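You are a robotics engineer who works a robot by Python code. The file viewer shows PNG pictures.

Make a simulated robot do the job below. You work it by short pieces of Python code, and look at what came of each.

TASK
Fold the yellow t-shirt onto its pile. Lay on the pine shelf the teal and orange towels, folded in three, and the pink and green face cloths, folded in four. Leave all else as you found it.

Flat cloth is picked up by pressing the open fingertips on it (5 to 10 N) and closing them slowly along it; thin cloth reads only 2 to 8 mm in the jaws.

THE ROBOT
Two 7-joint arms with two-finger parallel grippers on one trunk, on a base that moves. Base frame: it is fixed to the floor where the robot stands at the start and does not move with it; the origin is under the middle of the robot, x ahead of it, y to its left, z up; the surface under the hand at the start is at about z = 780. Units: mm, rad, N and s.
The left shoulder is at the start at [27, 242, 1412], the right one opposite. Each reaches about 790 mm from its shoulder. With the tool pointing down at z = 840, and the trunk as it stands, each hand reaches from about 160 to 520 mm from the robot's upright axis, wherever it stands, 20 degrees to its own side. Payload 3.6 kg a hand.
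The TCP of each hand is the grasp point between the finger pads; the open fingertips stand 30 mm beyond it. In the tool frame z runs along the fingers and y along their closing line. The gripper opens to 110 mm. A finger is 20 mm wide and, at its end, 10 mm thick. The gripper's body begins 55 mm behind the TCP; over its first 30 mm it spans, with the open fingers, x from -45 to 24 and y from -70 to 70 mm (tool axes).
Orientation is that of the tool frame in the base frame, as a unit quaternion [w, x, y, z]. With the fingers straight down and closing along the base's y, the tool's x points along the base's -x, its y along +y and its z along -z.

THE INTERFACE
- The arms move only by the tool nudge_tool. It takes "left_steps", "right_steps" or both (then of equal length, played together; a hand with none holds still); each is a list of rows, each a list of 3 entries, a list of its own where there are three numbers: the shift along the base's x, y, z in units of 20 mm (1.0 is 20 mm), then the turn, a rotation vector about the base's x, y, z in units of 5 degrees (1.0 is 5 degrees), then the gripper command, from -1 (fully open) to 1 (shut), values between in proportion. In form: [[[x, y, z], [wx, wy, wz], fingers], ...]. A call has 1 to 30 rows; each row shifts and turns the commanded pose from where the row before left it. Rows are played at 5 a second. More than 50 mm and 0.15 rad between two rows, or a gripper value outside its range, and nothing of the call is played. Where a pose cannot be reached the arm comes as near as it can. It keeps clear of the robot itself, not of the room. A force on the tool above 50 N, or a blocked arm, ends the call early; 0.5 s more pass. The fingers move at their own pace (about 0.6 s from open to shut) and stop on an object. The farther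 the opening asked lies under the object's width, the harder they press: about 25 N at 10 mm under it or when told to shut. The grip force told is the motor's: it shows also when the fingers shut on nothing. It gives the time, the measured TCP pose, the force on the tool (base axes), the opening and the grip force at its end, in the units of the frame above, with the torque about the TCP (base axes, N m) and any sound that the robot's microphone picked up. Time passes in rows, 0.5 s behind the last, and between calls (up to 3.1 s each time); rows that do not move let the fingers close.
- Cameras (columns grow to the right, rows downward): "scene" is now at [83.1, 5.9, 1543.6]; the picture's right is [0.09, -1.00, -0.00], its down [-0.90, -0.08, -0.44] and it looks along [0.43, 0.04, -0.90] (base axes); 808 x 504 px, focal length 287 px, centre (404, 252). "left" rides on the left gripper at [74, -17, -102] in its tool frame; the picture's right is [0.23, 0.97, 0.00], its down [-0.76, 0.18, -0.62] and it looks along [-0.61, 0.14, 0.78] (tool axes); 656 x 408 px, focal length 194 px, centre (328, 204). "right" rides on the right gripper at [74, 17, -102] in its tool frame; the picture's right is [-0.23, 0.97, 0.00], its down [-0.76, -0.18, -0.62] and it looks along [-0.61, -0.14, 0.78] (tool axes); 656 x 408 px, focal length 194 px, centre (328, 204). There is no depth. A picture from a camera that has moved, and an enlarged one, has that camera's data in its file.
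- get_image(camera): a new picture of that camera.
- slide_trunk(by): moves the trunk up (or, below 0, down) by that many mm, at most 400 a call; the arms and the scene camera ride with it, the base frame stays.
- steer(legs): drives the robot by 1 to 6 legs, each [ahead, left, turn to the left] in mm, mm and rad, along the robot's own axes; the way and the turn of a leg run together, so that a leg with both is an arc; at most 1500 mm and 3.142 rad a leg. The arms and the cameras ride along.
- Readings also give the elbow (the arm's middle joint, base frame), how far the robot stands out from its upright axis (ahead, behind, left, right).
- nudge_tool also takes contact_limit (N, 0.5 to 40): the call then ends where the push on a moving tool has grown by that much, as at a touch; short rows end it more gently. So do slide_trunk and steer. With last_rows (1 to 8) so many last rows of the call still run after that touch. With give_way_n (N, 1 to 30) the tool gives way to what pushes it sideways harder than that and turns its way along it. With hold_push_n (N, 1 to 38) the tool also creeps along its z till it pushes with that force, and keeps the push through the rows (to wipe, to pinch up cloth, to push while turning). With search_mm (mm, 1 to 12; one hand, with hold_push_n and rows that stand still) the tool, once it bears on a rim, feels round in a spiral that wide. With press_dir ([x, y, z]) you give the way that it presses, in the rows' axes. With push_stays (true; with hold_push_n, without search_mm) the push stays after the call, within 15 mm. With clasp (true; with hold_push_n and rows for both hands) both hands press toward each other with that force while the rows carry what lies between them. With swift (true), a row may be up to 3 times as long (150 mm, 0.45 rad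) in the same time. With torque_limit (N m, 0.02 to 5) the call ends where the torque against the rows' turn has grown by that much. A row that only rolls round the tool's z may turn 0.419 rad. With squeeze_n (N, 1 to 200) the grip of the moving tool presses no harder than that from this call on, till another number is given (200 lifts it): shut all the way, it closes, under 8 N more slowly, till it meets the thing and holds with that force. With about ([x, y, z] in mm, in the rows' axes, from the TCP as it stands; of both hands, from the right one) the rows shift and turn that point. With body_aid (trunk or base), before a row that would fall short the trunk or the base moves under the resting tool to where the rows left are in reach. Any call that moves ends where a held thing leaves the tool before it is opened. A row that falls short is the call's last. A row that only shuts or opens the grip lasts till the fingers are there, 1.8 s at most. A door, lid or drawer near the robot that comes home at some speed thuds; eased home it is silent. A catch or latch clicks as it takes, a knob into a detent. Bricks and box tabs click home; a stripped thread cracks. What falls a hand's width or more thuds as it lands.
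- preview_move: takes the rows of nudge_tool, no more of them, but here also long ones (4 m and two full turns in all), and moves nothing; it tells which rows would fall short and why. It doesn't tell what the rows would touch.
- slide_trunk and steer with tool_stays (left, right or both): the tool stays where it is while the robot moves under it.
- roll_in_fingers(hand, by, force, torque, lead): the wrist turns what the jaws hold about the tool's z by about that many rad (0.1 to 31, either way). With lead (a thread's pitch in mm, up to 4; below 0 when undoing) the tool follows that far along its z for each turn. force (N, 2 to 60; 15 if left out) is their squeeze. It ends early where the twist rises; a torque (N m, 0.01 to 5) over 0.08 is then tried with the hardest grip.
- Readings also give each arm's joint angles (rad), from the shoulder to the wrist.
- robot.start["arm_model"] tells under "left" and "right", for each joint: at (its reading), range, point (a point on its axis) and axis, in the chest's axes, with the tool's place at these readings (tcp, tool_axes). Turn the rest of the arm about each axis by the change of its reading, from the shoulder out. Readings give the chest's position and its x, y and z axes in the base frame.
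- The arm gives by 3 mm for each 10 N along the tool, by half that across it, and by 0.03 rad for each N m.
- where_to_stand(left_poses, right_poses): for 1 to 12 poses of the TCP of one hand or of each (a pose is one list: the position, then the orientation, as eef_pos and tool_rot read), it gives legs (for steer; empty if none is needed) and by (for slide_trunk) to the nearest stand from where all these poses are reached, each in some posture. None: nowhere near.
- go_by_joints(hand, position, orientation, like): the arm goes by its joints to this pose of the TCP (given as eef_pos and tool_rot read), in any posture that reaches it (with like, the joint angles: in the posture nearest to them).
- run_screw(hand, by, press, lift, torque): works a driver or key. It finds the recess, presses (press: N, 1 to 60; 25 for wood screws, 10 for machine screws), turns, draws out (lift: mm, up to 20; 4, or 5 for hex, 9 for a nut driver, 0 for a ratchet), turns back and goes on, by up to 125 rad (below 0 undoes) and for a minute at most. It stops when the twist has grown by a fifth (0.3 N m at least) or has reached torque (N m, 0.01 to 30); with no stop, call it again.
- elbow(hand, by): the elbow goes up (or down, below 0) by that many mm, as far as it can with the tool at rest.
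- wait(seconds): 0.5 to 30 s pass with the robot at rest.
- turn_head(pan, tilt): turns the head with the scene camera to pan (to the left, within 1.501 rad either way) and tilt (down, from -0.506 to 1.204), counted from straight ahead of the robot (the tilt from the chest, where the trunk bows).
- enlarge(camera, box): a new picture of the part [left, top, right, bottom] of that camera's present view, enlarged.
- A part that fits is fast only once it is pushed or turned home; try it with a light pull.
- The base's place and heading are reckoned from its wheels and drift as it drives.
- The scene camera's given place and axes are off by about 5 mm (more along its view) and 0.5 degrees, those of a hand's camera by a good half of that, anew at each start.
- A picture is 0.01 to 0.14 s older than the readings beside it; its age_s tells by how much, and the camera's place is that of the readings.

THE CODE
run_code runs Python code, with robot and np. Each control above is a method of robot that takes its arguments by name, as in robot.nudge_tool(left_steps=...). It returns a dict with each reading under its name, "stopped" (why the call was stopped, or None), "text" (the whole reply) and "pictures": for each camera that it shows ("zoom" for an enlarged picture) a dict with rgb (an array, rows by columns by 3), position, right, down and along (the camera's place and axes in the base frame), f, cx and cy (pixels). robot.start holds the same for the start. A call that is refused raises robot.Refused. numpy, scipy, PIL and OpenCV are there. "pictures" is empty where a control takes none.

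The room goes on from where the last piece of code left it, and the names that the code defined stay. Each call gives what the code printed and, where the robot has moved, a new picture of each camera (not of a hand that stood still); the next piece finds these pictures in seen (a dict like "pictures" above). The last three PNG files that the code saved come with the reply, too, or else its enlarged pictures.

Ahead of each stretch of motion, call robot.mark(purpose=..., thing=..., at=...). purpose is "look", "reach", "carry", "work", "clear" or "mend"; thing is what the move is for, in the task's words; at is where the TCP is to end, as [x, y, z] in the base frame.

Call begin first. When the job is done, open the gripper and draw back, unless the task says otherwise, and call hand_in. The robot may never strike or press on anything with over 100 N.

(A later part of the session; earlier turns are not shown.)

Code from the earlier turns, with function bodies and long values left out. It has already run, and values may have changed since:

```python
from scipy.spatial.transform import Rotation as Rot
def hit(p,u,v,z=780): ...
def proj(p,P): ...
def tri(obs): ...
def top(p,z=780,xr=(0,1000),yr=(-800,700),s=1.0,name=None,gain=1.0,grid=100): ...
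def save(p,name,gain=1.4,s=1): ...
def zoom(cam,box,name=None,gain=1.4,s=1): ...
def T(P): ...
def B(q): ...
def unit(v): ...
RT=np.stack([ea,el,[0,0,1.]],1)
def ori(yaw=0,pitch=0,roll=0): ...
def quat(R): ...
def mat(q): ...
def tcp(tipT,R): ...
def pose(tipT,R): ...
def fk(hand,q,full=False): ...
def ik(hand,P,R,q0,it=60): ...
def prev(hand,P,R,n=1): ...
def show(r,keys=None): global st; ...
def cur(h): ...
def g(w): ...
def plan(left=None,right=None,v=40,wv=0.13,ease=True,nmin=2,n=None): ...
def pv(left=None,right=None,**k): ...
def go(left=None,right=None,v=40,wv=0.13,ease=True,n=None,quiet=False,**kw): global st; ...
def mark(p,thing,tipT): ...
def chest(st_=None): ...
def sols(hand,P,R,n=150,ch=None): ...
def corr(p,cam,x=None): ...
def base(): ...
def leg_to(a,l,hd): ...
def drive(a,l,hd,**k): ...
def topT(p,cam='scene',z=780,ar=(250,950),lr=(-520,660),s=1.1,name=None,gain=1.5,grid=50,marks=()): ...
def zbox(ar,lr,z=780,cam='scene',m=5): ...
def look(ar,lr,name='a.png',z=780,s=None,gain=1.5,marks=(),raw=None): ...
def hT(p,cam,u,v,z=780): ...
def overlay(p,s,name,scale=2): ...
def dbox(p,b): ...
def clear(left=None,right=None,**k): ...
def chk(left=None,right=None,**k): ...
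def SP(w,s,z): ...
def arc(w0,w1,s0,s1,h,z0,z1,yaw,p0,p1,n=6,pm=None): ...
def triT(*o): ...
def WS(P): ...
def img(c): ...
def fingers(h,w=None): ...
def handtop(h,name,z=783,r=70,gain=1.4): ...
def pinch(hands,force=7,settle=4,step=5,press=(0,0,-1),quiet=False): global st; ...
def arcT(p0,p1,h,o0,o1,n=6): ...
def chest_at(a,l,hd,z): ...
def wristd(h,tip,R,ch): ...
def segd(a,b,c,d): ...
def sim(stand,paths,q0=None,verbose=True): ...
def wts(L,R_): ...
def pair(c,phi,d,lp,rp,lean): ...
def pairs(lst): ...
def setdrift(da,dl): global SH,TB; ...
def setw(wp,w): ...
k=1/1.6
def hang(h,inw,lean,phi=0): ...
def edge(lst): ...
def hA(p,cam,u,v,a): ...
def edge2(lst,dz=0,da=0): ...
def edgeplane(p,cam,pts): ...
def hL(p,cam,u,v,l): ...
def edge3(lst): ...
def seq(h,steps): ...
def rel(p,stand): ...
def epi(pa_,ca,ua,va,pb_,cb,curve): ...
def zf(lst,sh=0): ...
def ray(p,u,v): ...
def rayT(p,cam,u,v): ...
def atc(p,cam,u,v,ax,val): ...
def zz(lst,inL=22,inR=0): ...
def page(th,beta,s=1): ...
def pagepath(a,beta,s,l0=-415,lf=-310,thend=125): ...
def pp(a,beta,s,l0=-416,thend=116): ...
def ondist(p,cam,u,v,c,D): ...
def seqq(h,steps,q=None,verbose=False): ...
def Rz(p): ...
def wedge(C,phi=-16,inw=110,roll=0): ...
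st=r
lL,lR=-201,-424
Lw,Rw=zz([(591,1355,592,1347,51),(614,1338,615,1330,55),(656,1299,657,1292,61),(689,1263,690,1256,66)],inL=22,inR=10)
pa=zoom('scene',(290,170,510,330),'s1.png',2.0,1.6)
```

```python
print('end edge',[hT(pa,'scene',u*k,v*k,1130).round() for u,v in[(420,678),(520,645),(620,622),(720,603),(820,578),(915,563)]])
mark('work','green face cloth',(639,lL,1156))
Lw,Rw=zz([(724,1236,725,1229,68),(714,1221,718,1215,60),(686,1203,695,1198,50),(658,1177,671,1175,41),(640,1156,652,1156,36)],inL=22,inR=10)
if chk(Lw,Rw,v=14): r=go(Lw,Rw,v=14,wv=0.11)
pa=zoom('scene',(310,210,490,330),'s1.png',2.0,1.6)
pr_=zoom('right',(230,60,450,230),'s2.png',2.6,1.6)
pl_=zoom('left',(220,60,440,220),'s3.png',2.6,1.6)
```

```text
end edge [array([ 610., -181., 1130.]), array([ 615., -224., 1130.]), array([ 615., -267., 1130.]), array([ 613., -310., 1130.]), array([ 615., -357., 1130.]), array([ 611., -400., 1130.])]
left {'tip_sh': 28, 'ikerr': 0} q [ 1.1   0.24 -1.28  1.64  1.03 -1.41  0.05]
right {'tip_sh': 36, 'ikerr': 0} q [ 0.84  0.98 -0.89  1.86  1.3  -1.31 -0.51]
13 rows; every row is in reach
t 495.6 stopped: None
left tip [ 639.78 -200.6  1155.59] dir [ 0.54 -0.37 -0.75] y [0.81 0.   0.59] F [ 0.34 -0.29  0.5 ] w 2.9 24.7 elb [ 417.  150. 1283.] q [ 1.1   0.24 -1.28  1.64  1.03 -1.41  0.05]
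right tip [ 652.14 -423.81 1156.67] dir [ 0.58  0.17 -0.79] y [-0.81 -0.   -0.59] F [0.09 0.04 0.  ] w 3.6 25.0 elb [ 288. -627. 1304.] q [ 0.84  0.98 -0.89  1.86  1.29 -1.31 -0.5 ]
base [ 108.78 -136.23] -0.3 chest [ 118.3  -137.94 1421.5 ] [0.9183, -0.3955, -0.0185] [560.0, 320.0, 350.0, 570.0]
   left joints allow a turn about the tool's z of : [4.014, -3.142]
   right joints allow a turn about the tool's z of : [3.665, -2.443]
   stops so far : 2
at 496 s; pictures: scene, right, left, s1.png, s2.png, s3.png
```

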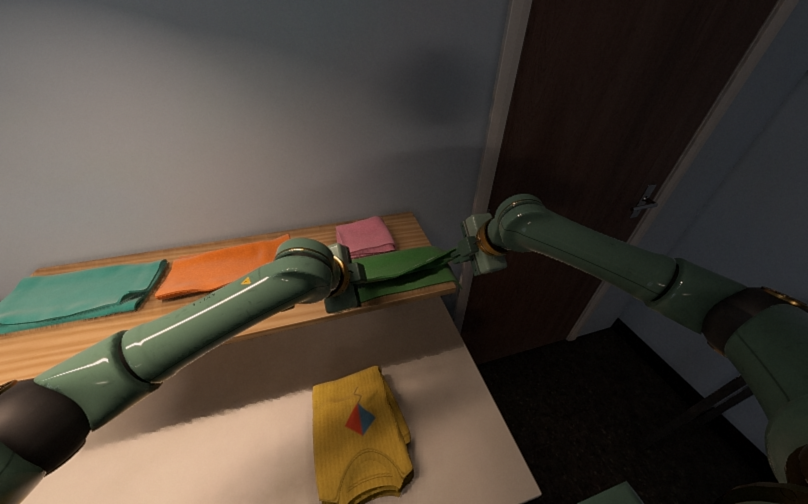

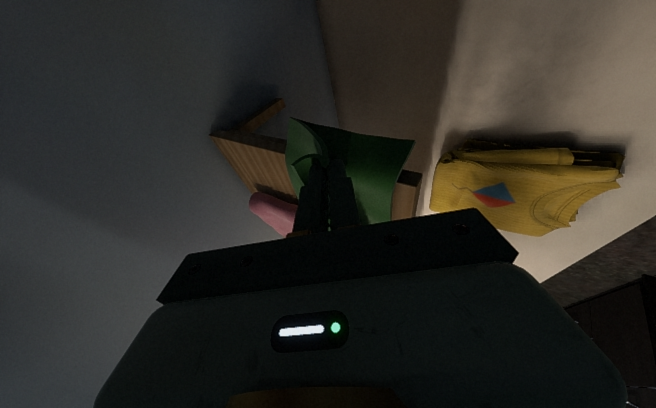

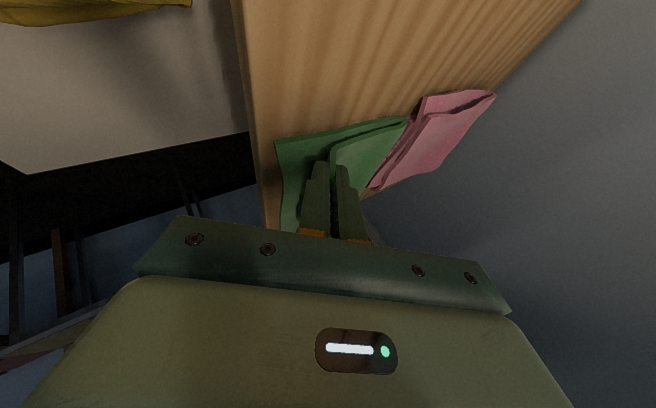

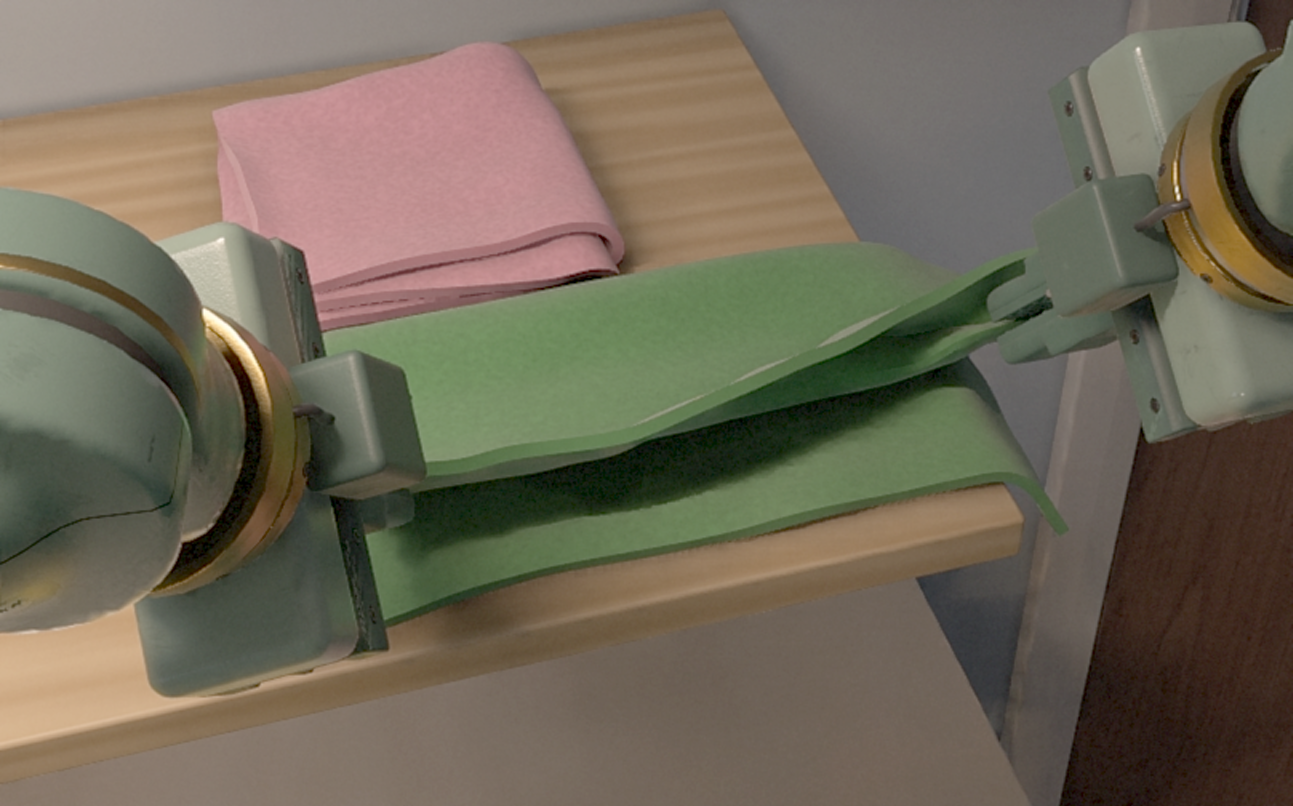

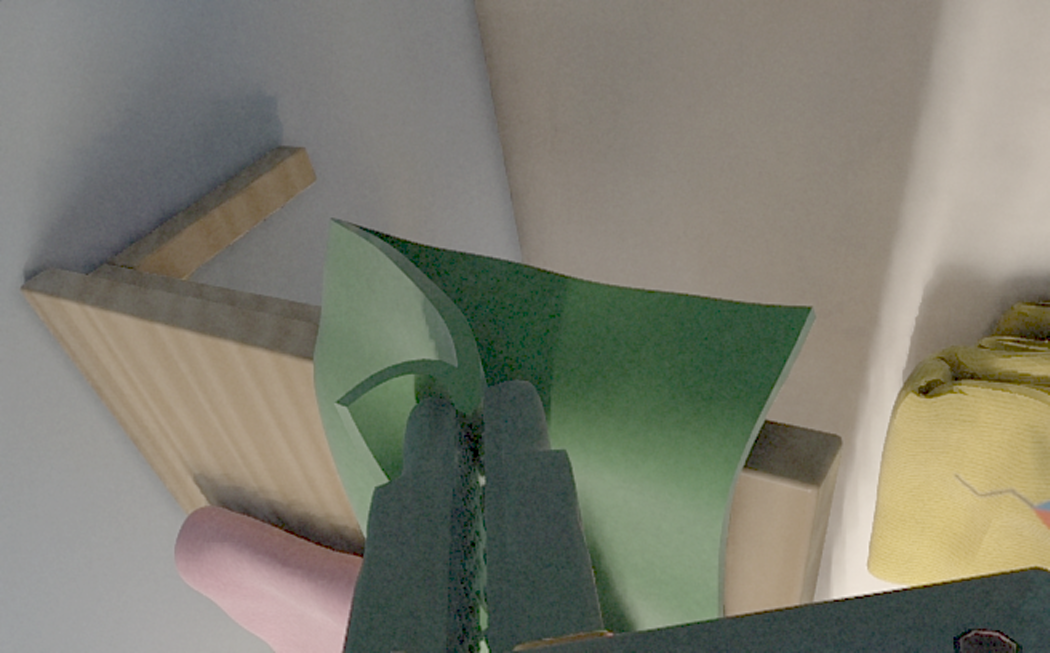

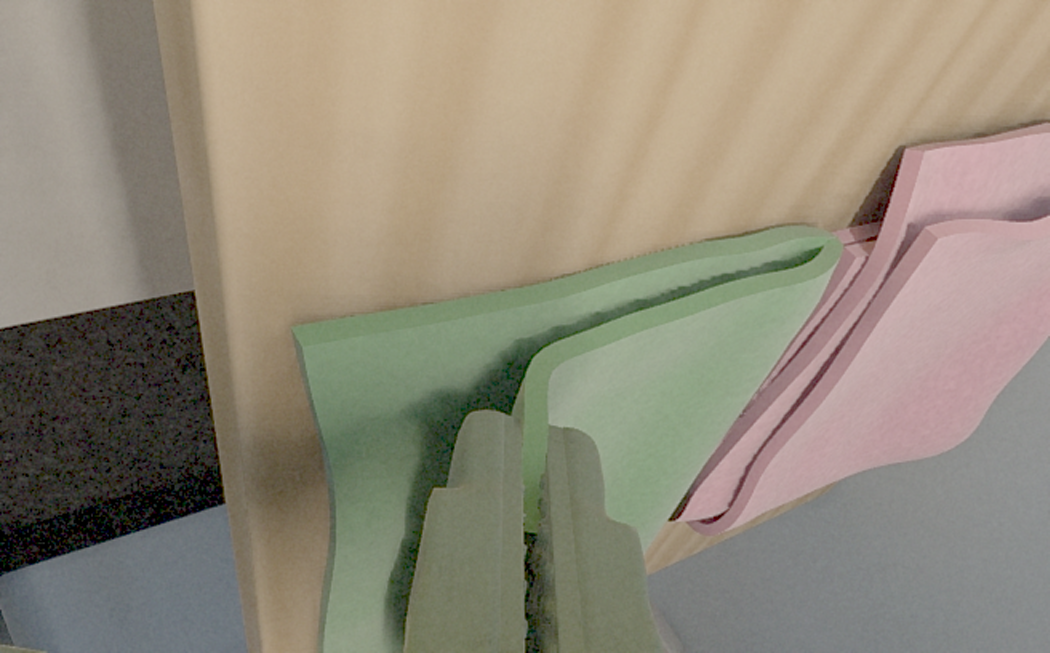

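```python
print('left: end',hT(pl_,'left',296*k,328*k,1130).round(),'fold',[hT(pl_,'left',u*k,v*k,1136).round() for u,v in[(842,245),(780,360),(700,470)]],'pink',hT(pl_,'left',838*k,232*k,1130).round(),'top edge',[hT(pl_,'left',u*k,v*k,z).round() for u,v,z in[(700,303,1138),(570,345,1138)]])
print('scene fold',[hT(pa,'scene',u*k,v*k,1139).round() for u,v in[(325,331),(500,302),(650,273),(850,243)]])
print('right: fold',hT(pr_,'right',314*k,358*k,1135).round(),'end',hT(pr_,'right',740*k,470*k,1131).round(),'pink',hT(pr_,'right',360*k,553*k,1131).round())
```

```text
left: end [ 609. -185. 1130.] fold [array([ 745., -193., 1136.]), array([ 754., -234., 1136.]), array([ 752., -287., 1136.])] pink [ 751. -195. 1130.] top edge [array([ 700., -197., 1138.]), array([ 665., -198., 1138.])]
scene fold [array([ 741., -197., 1139.]), array([ 739., -260., 1139.]), array([ 739., -316., 1139.]), array([ 734., -393., 1139.])]
right: fold [ 730. -411. 1135.] end [ 607. -403. 1131.] pink [ 767. -302. 1131.]
at 496 s; pictures: none, as the robot has not moved
```

```python
Rel=[((648,-420,1161),hang('right',10,36),22),((627,-420,1165),hang('right',10,36),32),((600,-428,1180),hang('right',10,36),38),((595,-475,1190),hang('right',22,45),44)]
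def pp2(a,beta,th0):
    out=[((a-36,-462,1112),page(th0,beta,1),46),((a,-415,1122),page(th0,beta,1),46)]
    for l,z,th in[(-414,1156,12),(-400,1190,35),(-360,1231,60),(-312,1243,82),(-272,1229,98),(-240,1196,110),(-224,1166,116)]:out.append(((a,l,z),page(th,beta,1),0))
    return out
for tz in(1421,1341):
    for beta in(25,38,50):
        for th0 in(-20,5):
            S=[(w[0],w[1],1421) for w in Rel]+[(w[0],w[1],tz) for w in pp2(678,beta,th0)]
            o=seqq('right',S);print(tz,beta,th0,o['err'],o['shelf'],o['elb'],o['qmin'],o['qmax'])
```

```text
1421 25 -20 28 125 [ 439. -386. 1339.] [ 0.15  0.11 -1.4   0.33  1.29 -2.26 -2.84] [ 1.34  1.4   0.16  2.08  2.86 -0.39 -0.39]
1421 25 5 0 152 [ 445. -389. 1368.] [ 0.29  0.12 -1.57  0.75  1.29 -2.13 -2.95] [ 1.46  1.4  -0.4   2.08  2.86 -0.48 -0.39]
1421 38 -20 0 130 [ 422. -410. 1296.] [ 0.07  0.19 -1.31  0.77  1.14 -2.24 -2.89] [ 1.17  1.4   0.04  2.08  2.86 -0.31 -0.39]
1421 38 5 0 135 [ 430. -415. 1319.] [ 0.18  0.21 -1.43  1.13  1.21 -2.18 -3.  ] [ 1.27  1.4  -0.19  2.08  2.65 -0.33 -0.39]
1421 50 -20 0 114 [ 397. -426. 1254.] [ 0.    0.24 -1.24  1.14  0.75 -2.12 -2.97] [ 1.    1.4   0.07  2.08  2.74 -0.15 -0.39]
1421 50 5 0 119 [ 396. -426. 1253.] [ 0.07  0.24 -1.23  1.36  0.75 -2.12 -3.  ] [ 0.99  1.4  -0.01  2.08  2.41 -0.21 -0.39]
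1341 25 -20 0 137 [ 457. -393. 1306.] [ 0.16  0.14 -1.37  0.85  1.29 -2.48 -2.7 ] [ 1.52  1.42  0.13  2.08  2.86 -0.41 -0.39]
1341 25 5 0 154 [ 459. -397. 1350.] [ 0.34  0.15 -1.6   1.14  1.29 -2.23 -2.81] [ 1.69  1.4  -0.39  2.08  2.86 -0.48 -0.39]
1341 38 -20 0 130 [ 454. -423. 1305.] [ 0.07  0.23 -1.47  1.23  1.29 -2.32 -2.79] [ 1.52  1.42 -0.    2.08  2.86 -0.29 -0.39]
1341 38 5 0 135 [ 456. -424. 1328.] [ 0.21  0.24 -1.58  1.42  1.29 -2.22 -2.92] [ 1.61  1.41 -0.25  2.08  2.73 -0.36 -0.39]
1341 50 -20 0 114 [ 441. -441. 1256.] [-0.02  0.29 -1.38  1.48  1.19 -2.32 -2.8 ] [ 1.35  1.42  0.09  2.08  2.64 -0.16 -0.39]
1341 50 5 0 119 [ 445. -444. 1276.] [ 0.07  0.3  -1.47  1.63  1.23 -2.26 -2.89] [ 1.43  1.41 -0.09  2.08  2.46 -0.18 -0.39]
at 496 s; pictures: none, as the robot has not moved
```

```python
mark('clear','green face cloth',(595,-475,1190))
Lw=[((638,-196,1159),hang('left',22,36),18),((614,-194,1161),hang('left',22,36),20),((584,-184,1182),hang('left',22,36),24),((555,-125,1225),hang('left',30,32),30)]
if chk(Lw,Rel,v=14):
    r=go(Lw[:1],Rel[:1],n=3,quiet=True)
    r=go(Lw[1:],Rel[1:],v=18)
pa=zoom('scene',(310,210,490,330),'s1.png',2.0,1.6)
pr_=zoom('right',(180,60,420,240),'s2.png',2.6,1.6)
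```

```text
left {'tip_sh': 31, 'ikerr': 0} q [ 1.1   0.59 -1.15  2.15  1.32 -1.51  0.14]
right {'tip_sh': 38, 'ikerr': 0} q [ 0.61  1.4  -0.79  2.01  1.49 -0.71 -0.97]
13 rows; every row is in reach
t 499.5 stopped: None
left tip [ 554.14 -124.74 1224.7 ] dir [ 0.47 -0.5  -0.73] y [ 0.84 -0.    0.54] F [ 0.42 -0.47  0.5 ] w 27.8 0.1 elb [ 387.  255. 1303.] q [ 1.1   0.59 -1.15  2.15  1.31 -1.51  0.15]
right tip [ 594.76 -474.79 1190.52] dir [ 0.66  0.38 -0.65] y [-0.71  0.   -0.71] F [0.  0.  0.4] w 44.7 0.1 elb [ 193. -684. 1372.] q [ 0.61  1.4  -0.79  2.01  1.5  -0.7  -0.97]
base [ 108.78 -136.23] -0.3 chest [ 118.21 -137.98 1421.5 ] [0.9183, -0.3955, -0.0185] [510.0, 320.0, 460.0, 620.0]
   left joints allow a turn about the tool's z of : [3.316, -2.967]
   right joints allow a turn about the tool's z of : [3.84, -1.92]
   stops so far : 2
at 499 s; pictures: scene, right, left, s1.png, s2.png
```

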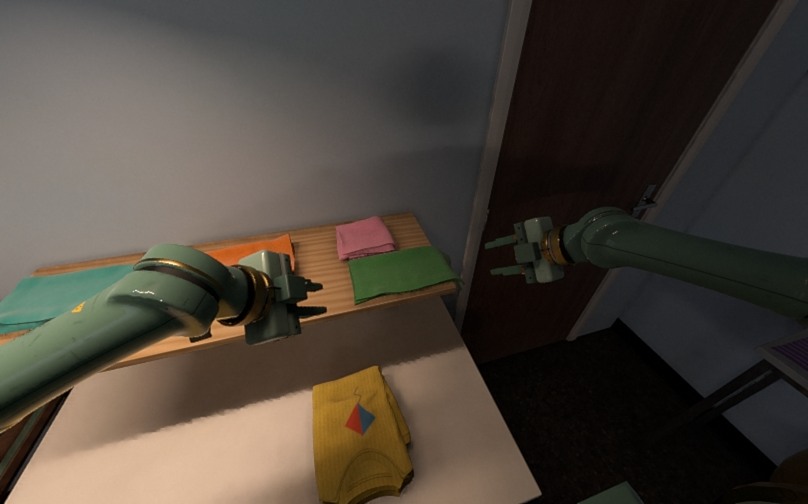

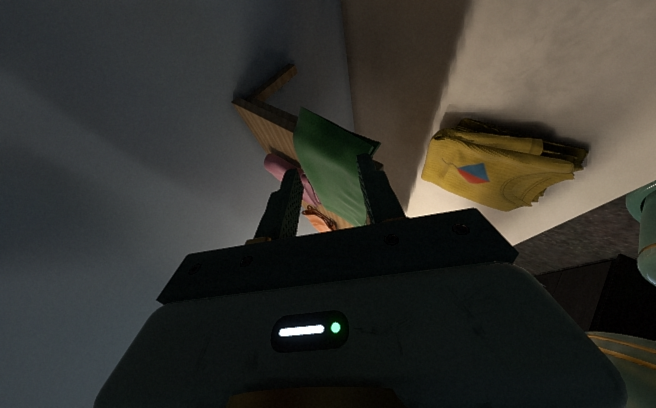

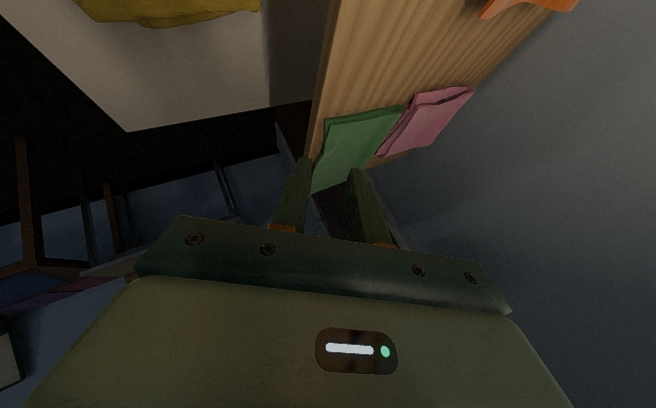

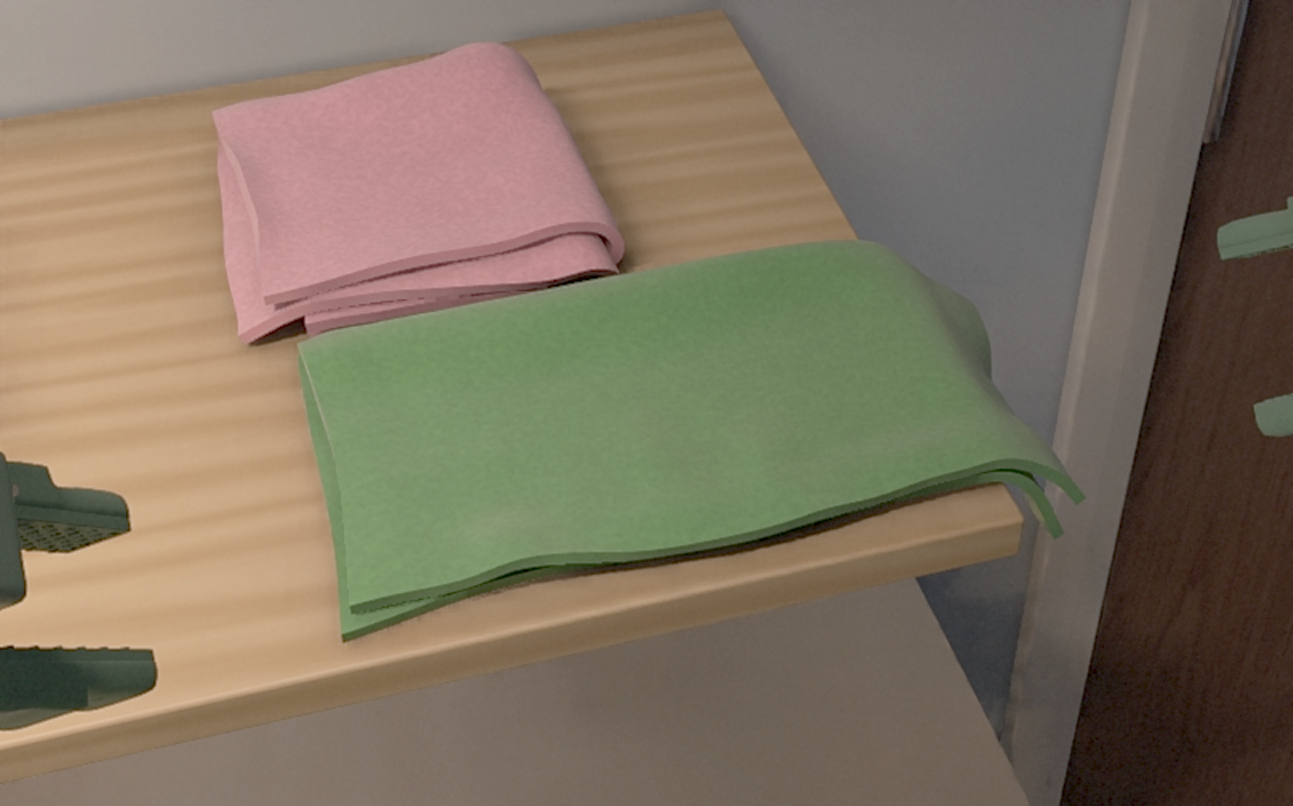

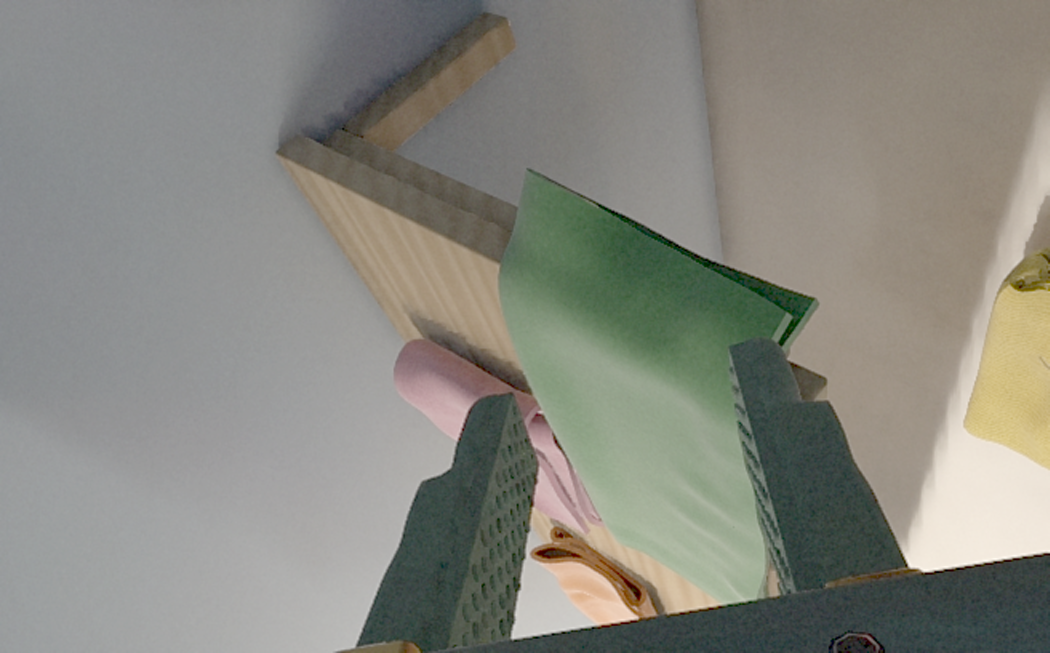

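```python
import inspect
print(cur('left'),cur('right'))
```

```text
(array([ 554.14, -124.74, 1224.7 ]), array([[ 0.59,  0.78,  0.24],
       [ 0.7 , -0.33, -0.64],
       [-0.42,  0.54, -0.73]])) (array([ 594.76, -474.79, 1190.52]), array([[-0.12, -0.65,  0.75],
       [-0.96,  0.28,  0.09],
       [-0.27, -0.71, -0.65]]))
at 499 s; pictures: none, as the robot has not moved
```

```python
ps=zoom('scene',(290,190,510,340),'s.png',1.4,1.6)
pr=img('right');save(pr,'r.png',1.4,1.6)
pf=img('scene');save(pf,'f.png',1.4,1.6)
```

```text
at 499 s; pictures: s.png, r.png, f.png
```

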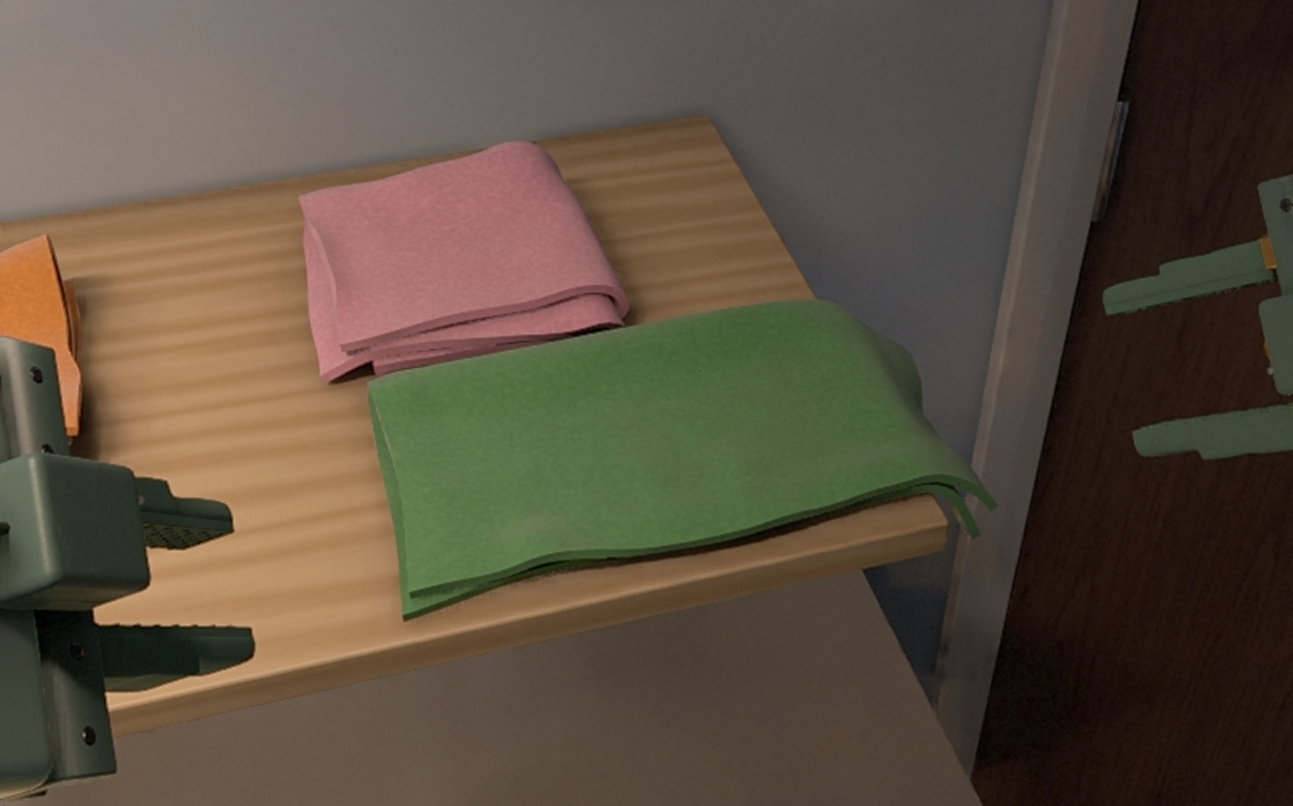

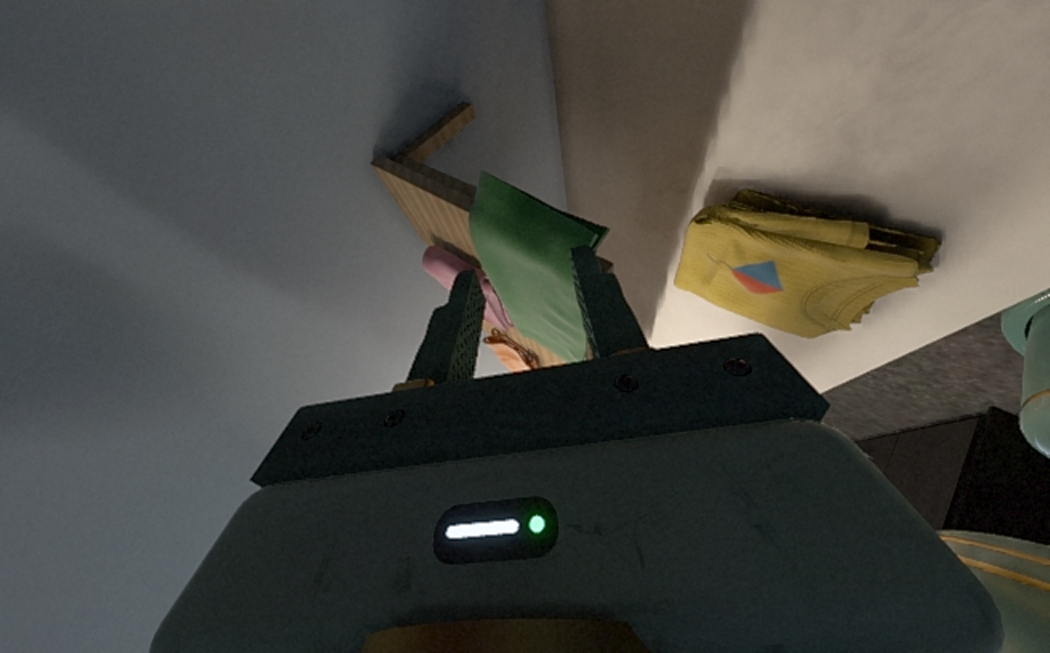

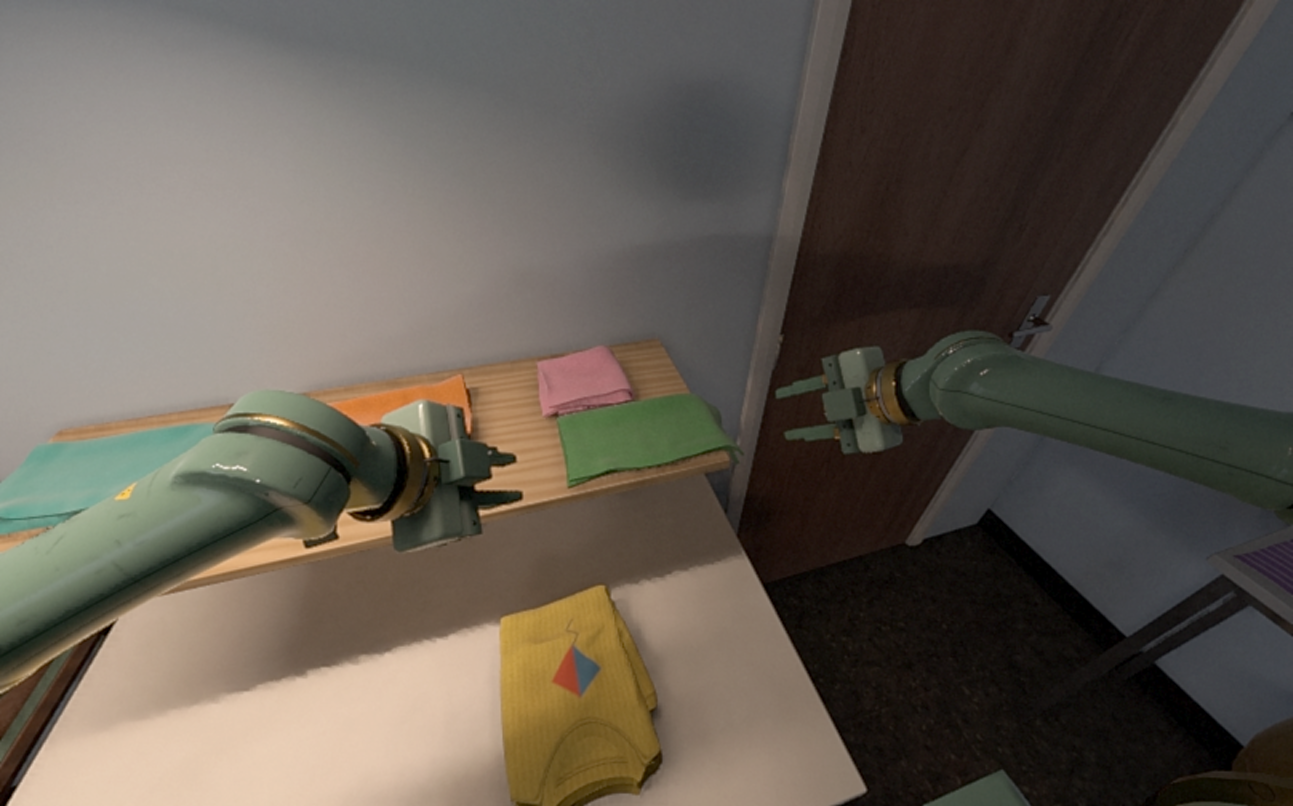

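```python
pr=zoom('right',(270,85,410,185),'r.png',1.9,1.6)
ps2=zoom('scene',(410,225,490,300),'s.png',1.7,1.6)
print(pr['rgb'].shape,ps2['rgb'].shape)
```

```text
(408, 656, 3) (504, 808, 3)
at 499 s; pictures: r.png, s.png
```

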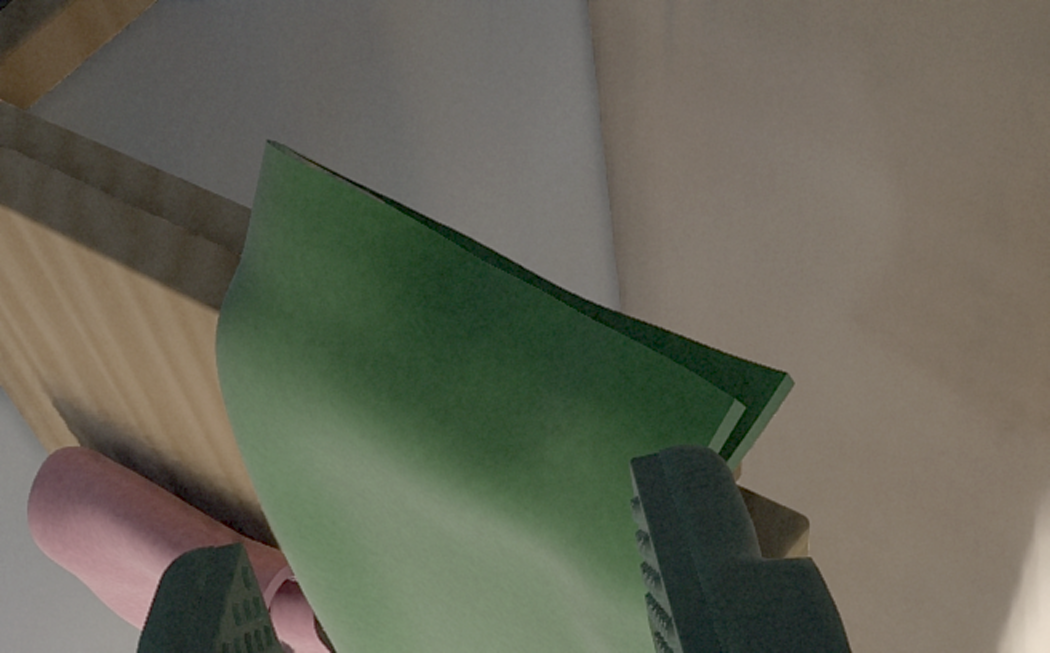

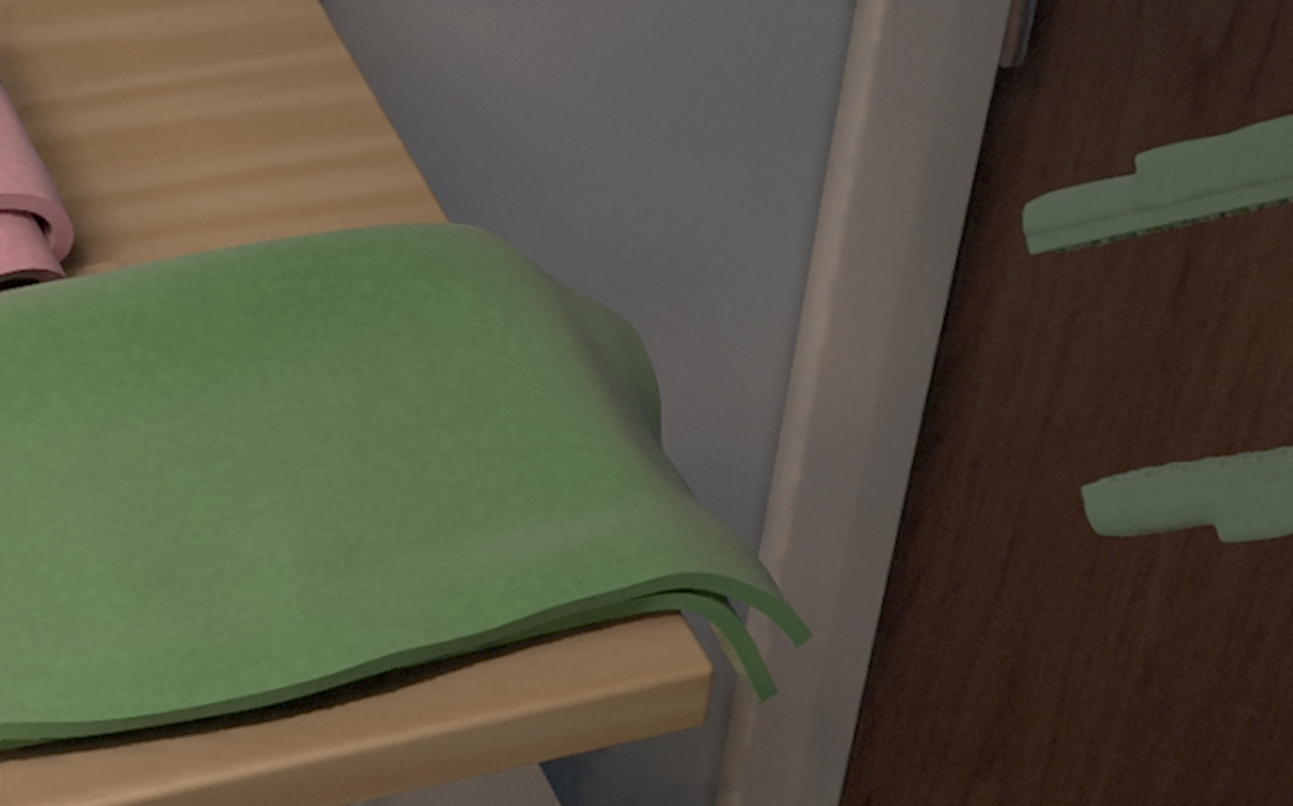

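```python
k=1/1.6
print('top corner',triT(('scene',ps2,804*k,640*k),('right',pr,741*k,402*k)))
print('low corner',triT(('scene',ps2,769*k,696*k),('right',pr,790*k,378*k)))
print('shelf corner top',triT(('scene',ps2,711*k,668*k),('right',pr,809*k,558*k)))
print('shelf corner bot',triT(('scene',ps2,702*k,722*k),('right',pr,809*k,518*k)))
for a_ in (730,740,750): print('back corner',atc(pr,'right',268*k,141*k,0,a_))
for l_ in (-415,-420,-425,-430): print('mid low',atc(pr,'right',560*k,286*k,1,l_),'mid top',atc(pr,'right',550*k,293*k,1,l_))
for n_,(u,v) in dict(FLlow=(403,617),FLtop=(411,595),BL=(369,382),pinkFL=(326,382),backR=(820,300)).items(): print(n_,hT(ps,'scene',u*k,v*k,1132))
```

```text
top corner (array([ 604.96, -427.45, 1116.37]), array([1.7, 1.7]))
low corner (array([ 603.97, -420.94, 1102.43]), array([1.6, 1.6]))
shelf corner top (array([ 590.97, -400.41, 1124.3 ]), array([6.1, 6.1]))
shelf corner bot (array([ 593.11, -399.16, 1112.57]), array([1.7, 1.7]))
back corner [ 730.   -434.39 1104.06]
back corner [ 740.   -426.95 1097.4 ]
back corner [ 750.   -419.52 1090.74]
mid low [ 660.35 -415.   1095.61] mid top [ 661.02 -415.   1098.14]
mid low [ 656.26 -420.   1099.84] mid top [ 656.91 -420.   1102.31]
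mid low [ 652.17 -425.   1104.07] mid top [ 652.81 -425.   1106.47]
mid low [ 648.09 -430.   1108.3 ] mid top [ 648.71 -430.   1110.63]
FLlow [ 607.81 -180.39 1132.  ]
FLtop [ 617.67 -185.12 1132.  ]
BL [ 745.68 -188.35 1132.  ]
pinkFL [ 751.27 -170.08 1132.  ]
backR [ 741.95 -401.57 1132.  ]
at 499 s; pictures: none, as the robot has not moved
```

```python
def ltip(t,R,w):
    y=R[:,1];yT=RT.T@y
    s=-1 if yT[2]>0 else 1
    return np.array(t)+s*yT*w/2
for th in (-20,-10):
    R=page(th,45,1);print(th,(RT.T@R).round(2),ltip((675,-413,1116),R,50))
z0=st['chest position'][2];print(z0)
seq('left',[((520,0,1215),hang('left',25,30),z0),((450,140,1150),hang('left',15,25),z0)])
A_=672
path=[((615,-485,1130),page(10,45,1),z0),((A_-36,-462,1102),page(-20,45,1),z0),((A_,-413,1116),page(-20,45,1),z0),((A_,-422,1142),page(-12,45,1),z0),((A_,-414,1141),page(0,45,1),z0)]
path+=[((A_,l,z),page(th,45,1),z0) for l,z,th in[(-413,1158,12),(-400,1190,35),(-360,1231,60),(-312,1243,82),(-272,1229,98),(-240,1196,110),(-222,1166,116)]]
seq('right',path)
print([ (j['range']) for j in robot.start['arm_model']['right']['joints']] if 'joints' in robot.start['arm_model']['right'] else robot.start['arm_model']['right'])
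```

```text
-20 [[ 0.71 -0.    0.71]
 [-0.66  0.34  0.66]
 [-0.24 -0.94  0.24]] [ 675.   -404.45 1092.51]
-10 [[ 0.71  0.    0.71]
 [-0.7   0.17  0.7 ]
 [-0.12 -0.98  0.12]] [ 675.   -408.66 1091.38]
1421.5
left [ 520    0 1215] 1421.5 elb [ 308.  354. 1332.] err 0 [ 1.03  1.   -1.07  2.36  1.45 -1.42  0.01] shelf 221 table 467
left [ 450  140 1150] 1421.5 elb [ 179.  415. 1400.] err 0 [ 0.79  1.52 -1.1   2.48  1.34 -1.11 -0.26] shelf 256 table 499
right [ 615 -485 1130] 1421.5 elb [ 176. -597. 1201.] err 0 [ 0.07  0.78 -0.05  1.43  2.53 -0.99 -3.  ] shelf 215 table 382
right [ 636 -462 1102] 1421.5 elb [ 227. -521. 1158.] err 0 [ 0.25  0.47  0.01  0.98  2.86 -1.36 -2.96] shelf 184 table 322
right [ 672 -413 1116] 1421.5 elb [ 249. -499. 1155.] err 0 [ 0.32  0.4  -0.05  1.01  2.76 -1.22 -2.99] shelf 123 table 318
right [ 672 -422 1142] 1421.5 elb [ 236. -527. 1165.] err 0 [ 0.29  0.5  -0.08  1.19  2.64 -1.08 -2.95] shelf 123 table 318
right [ 672 -414 1141] 1421.5 elb [ 230. -548. 1175.] err 0 [ 0.28  0.59 -0.15  1.32  2.46 -0.94 -2.94] shelf 128 table 330
right [ 672 -413 1158] 1421.5 elb [ 228. -580. 1200.] err 0 [ 0.3   0.73 -0.25  1.48  2.25 -0.79 -2.84] shelf 128 table 344
right [ 672 -400 1190] 1421.5 elb [ 245. -627. 1266.] err 0 [ 0.5   0.97 -0.55  1.74  1.65 -0.66 -2.33] shelf 135 table 380
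right [ 672 -360 1231] 1421.5 elb [ 298. -611. 1288.] err 0 [ 0.8   0.9  -0.73  1.94  1.23 -1.19 -1.79] shelf 157 table 450
right [ 672 -312 1243] 1421.5 elb [ 362. -557. 1298.] err 0 [ 1.02  0.68 -0.93  1.96  1.16 -1.72 -1.57] shelf 198 table 461
right [ 672 -272 1229] 1421.5 elb [ 397. -500. 1299.] err 0 [ 1.1   0.48 -1.1   1.87  1.12 -2.04 -1.46] shelf 196 table 461
right [ 672 -240 1196] 1421.5 elb [ 410. -451. 1288.] err 0 [ 1.11  0.32 -1.23  1.74  1.04 -2.18 -1.43] shelf 169 table 450
right [ 672 -222 1166] 1421.5 elb [ 412. -422. 1279.] err 0 [ 1.09  0.23 -1.32  1.62  0.97 -2.2  -1.43] shelf 137 table 441
{'at': [1.21824, 0.57509, -1.83347, 1.72439, -2.36963, 1.39731, -2.27434], 'range': [[-1.15192, 2.96706], [-0.40143, 2.56563], [-2.56563, 2.56563], [0.03491, 2.51327], [-2.86234, 2.86234], [-2.86234, 2.86234], [-3.00197, 3.00197]], 'point': [[19.5, -173.6, 0.3], [19.5, -241.6, 0.3], [93.2, -292.6, -26.8], [277.0, -387.7, -102.4], [327.1, -318.3, -147.3], [381.6, -145.2, -220.9], [382.3, -145.1, -275.9]], 'axis': [[0.0, -1.0, 0.0], [-0.3449, 0.0, -0.9386], [0.7876, -0.5439, -0.2894], [0.4657, 0.2179, 0.8577], [0.2782, 0.884, -0.3757], [-0.6572, 0.5567, -0.508], [0.0124, 0.0006, -0.9999]], 'slides': [False, False, False, False, False, False, False], 'tcp': [384.0, -145.1, -410.8], 'tool_axes': [[-0.9999, -0.0057, -0.0124], [-0.0057, 1.0, 0.0005], [0.0124, 0.0006, -0.9999]]}
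at 499 s; pictures: none, as the robot has not moved
```

```python
Lw=[((520,0,1215),hang('left',25,30),40),((460,130,1160),hang('left',15,25),60)]
Rw=[((610,-482,1140),page(15,45,1),50),((A_-30,-458,1104),page(-18,45,1),50)]
print(np.degrees((Rot.from_matrix(page(-18,45,1))*Rot.from_matrix(cur('right')[1]).inv()).magnitude()))
chk(Lw,Rw,v=40)
chk(None,Rw+[((A_,-413,1116),page(-18,45,1),50),((A_,-422,1142),page(-12,45,1),50),((A_,-414,1141),page(0,45,1),0)],v=40)
```

```text
55.96275359138421
left {'ikerr': 0} q [ 0.83  1.47 -1.08  2.46  1.4  -1.18 -0.23]
right {'tip_sh': 56, 'ikerr': 0} q [ 0.25  0.49 -0.04  1.    2.86 -1.31 -2.99]
13 rows; every row is in reach
right {'body_sh': 45, 'tip_sh': 16, 'ikerr': 0} q [ 0.28  0.6  -0.17  1.33  2.47 -0.92 -2.95]
17 rows; every row is in reach
at 499 s; pictures: scene
```

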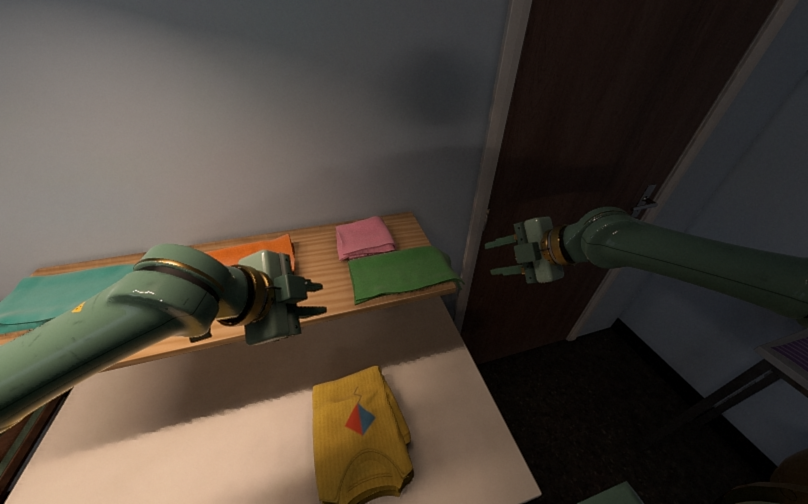

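```python
Lw=[((520,0,1215),hang('left',25,30),70),((460,130,1160),hang('left',15,25),110)]
mark('reach','green face cloth',(A_,-413,1116))
r=go(Lw,Rw,v=40)
print(cur('right')[0],st['right_joint angles'],st['chest position'])
pr3=img('right');save(pr3,'r.png',1.7,1.6)
ps3=zoom('scene',(400,215,520,310),'s.png',1.7,1.6)
```

```text
t 502.6 stopped: None
left tip [ 459.55  129.64 1160.4 ] dir [ 0.4  -0.27 -0.88] y [ 0.91 -0.    0.42] F [ 0.39 -0.16  0.5 ] w 110.0 0.0 elb [ 191.  412. 1393.] q [ 0.84  1.47 -1.09  2.46  1.42 -1.18 -0.24]
right tip [ 641.73 -457.59 1103.76] dir [0.71 0.67 0.22] y [ 0.01  0.3  -0.95] F [-0.62 -0.59  0.5 ] w 50.7 0.0 elb [ 235. -492. 1146.] q [ 0.27  0.35  0.24  1.01  2.58 -1.45 -2.83]
base [ 108.78 -136.23] -0.3 chest [ 118.13 -137.8  1421.3 ] [0.9182, -0.3956, -0.0185] [540.0, 320.0, 620.0, 530.0]
   left joints allow a turn about the tool's z of : [2.793, -3.142]
   right joints allow a turn about the tool's z of : [5.934, -0.349]
   stops so far : 2
[ 641.73 -457.59 1103.76] [0.267, 0.347, 0.239, 1.009, 2.583, -1.452, -2.827] [54.9, -173.0, 1421.3]
at 503 s; pictures: scene, right, left, r.png, s.png
```

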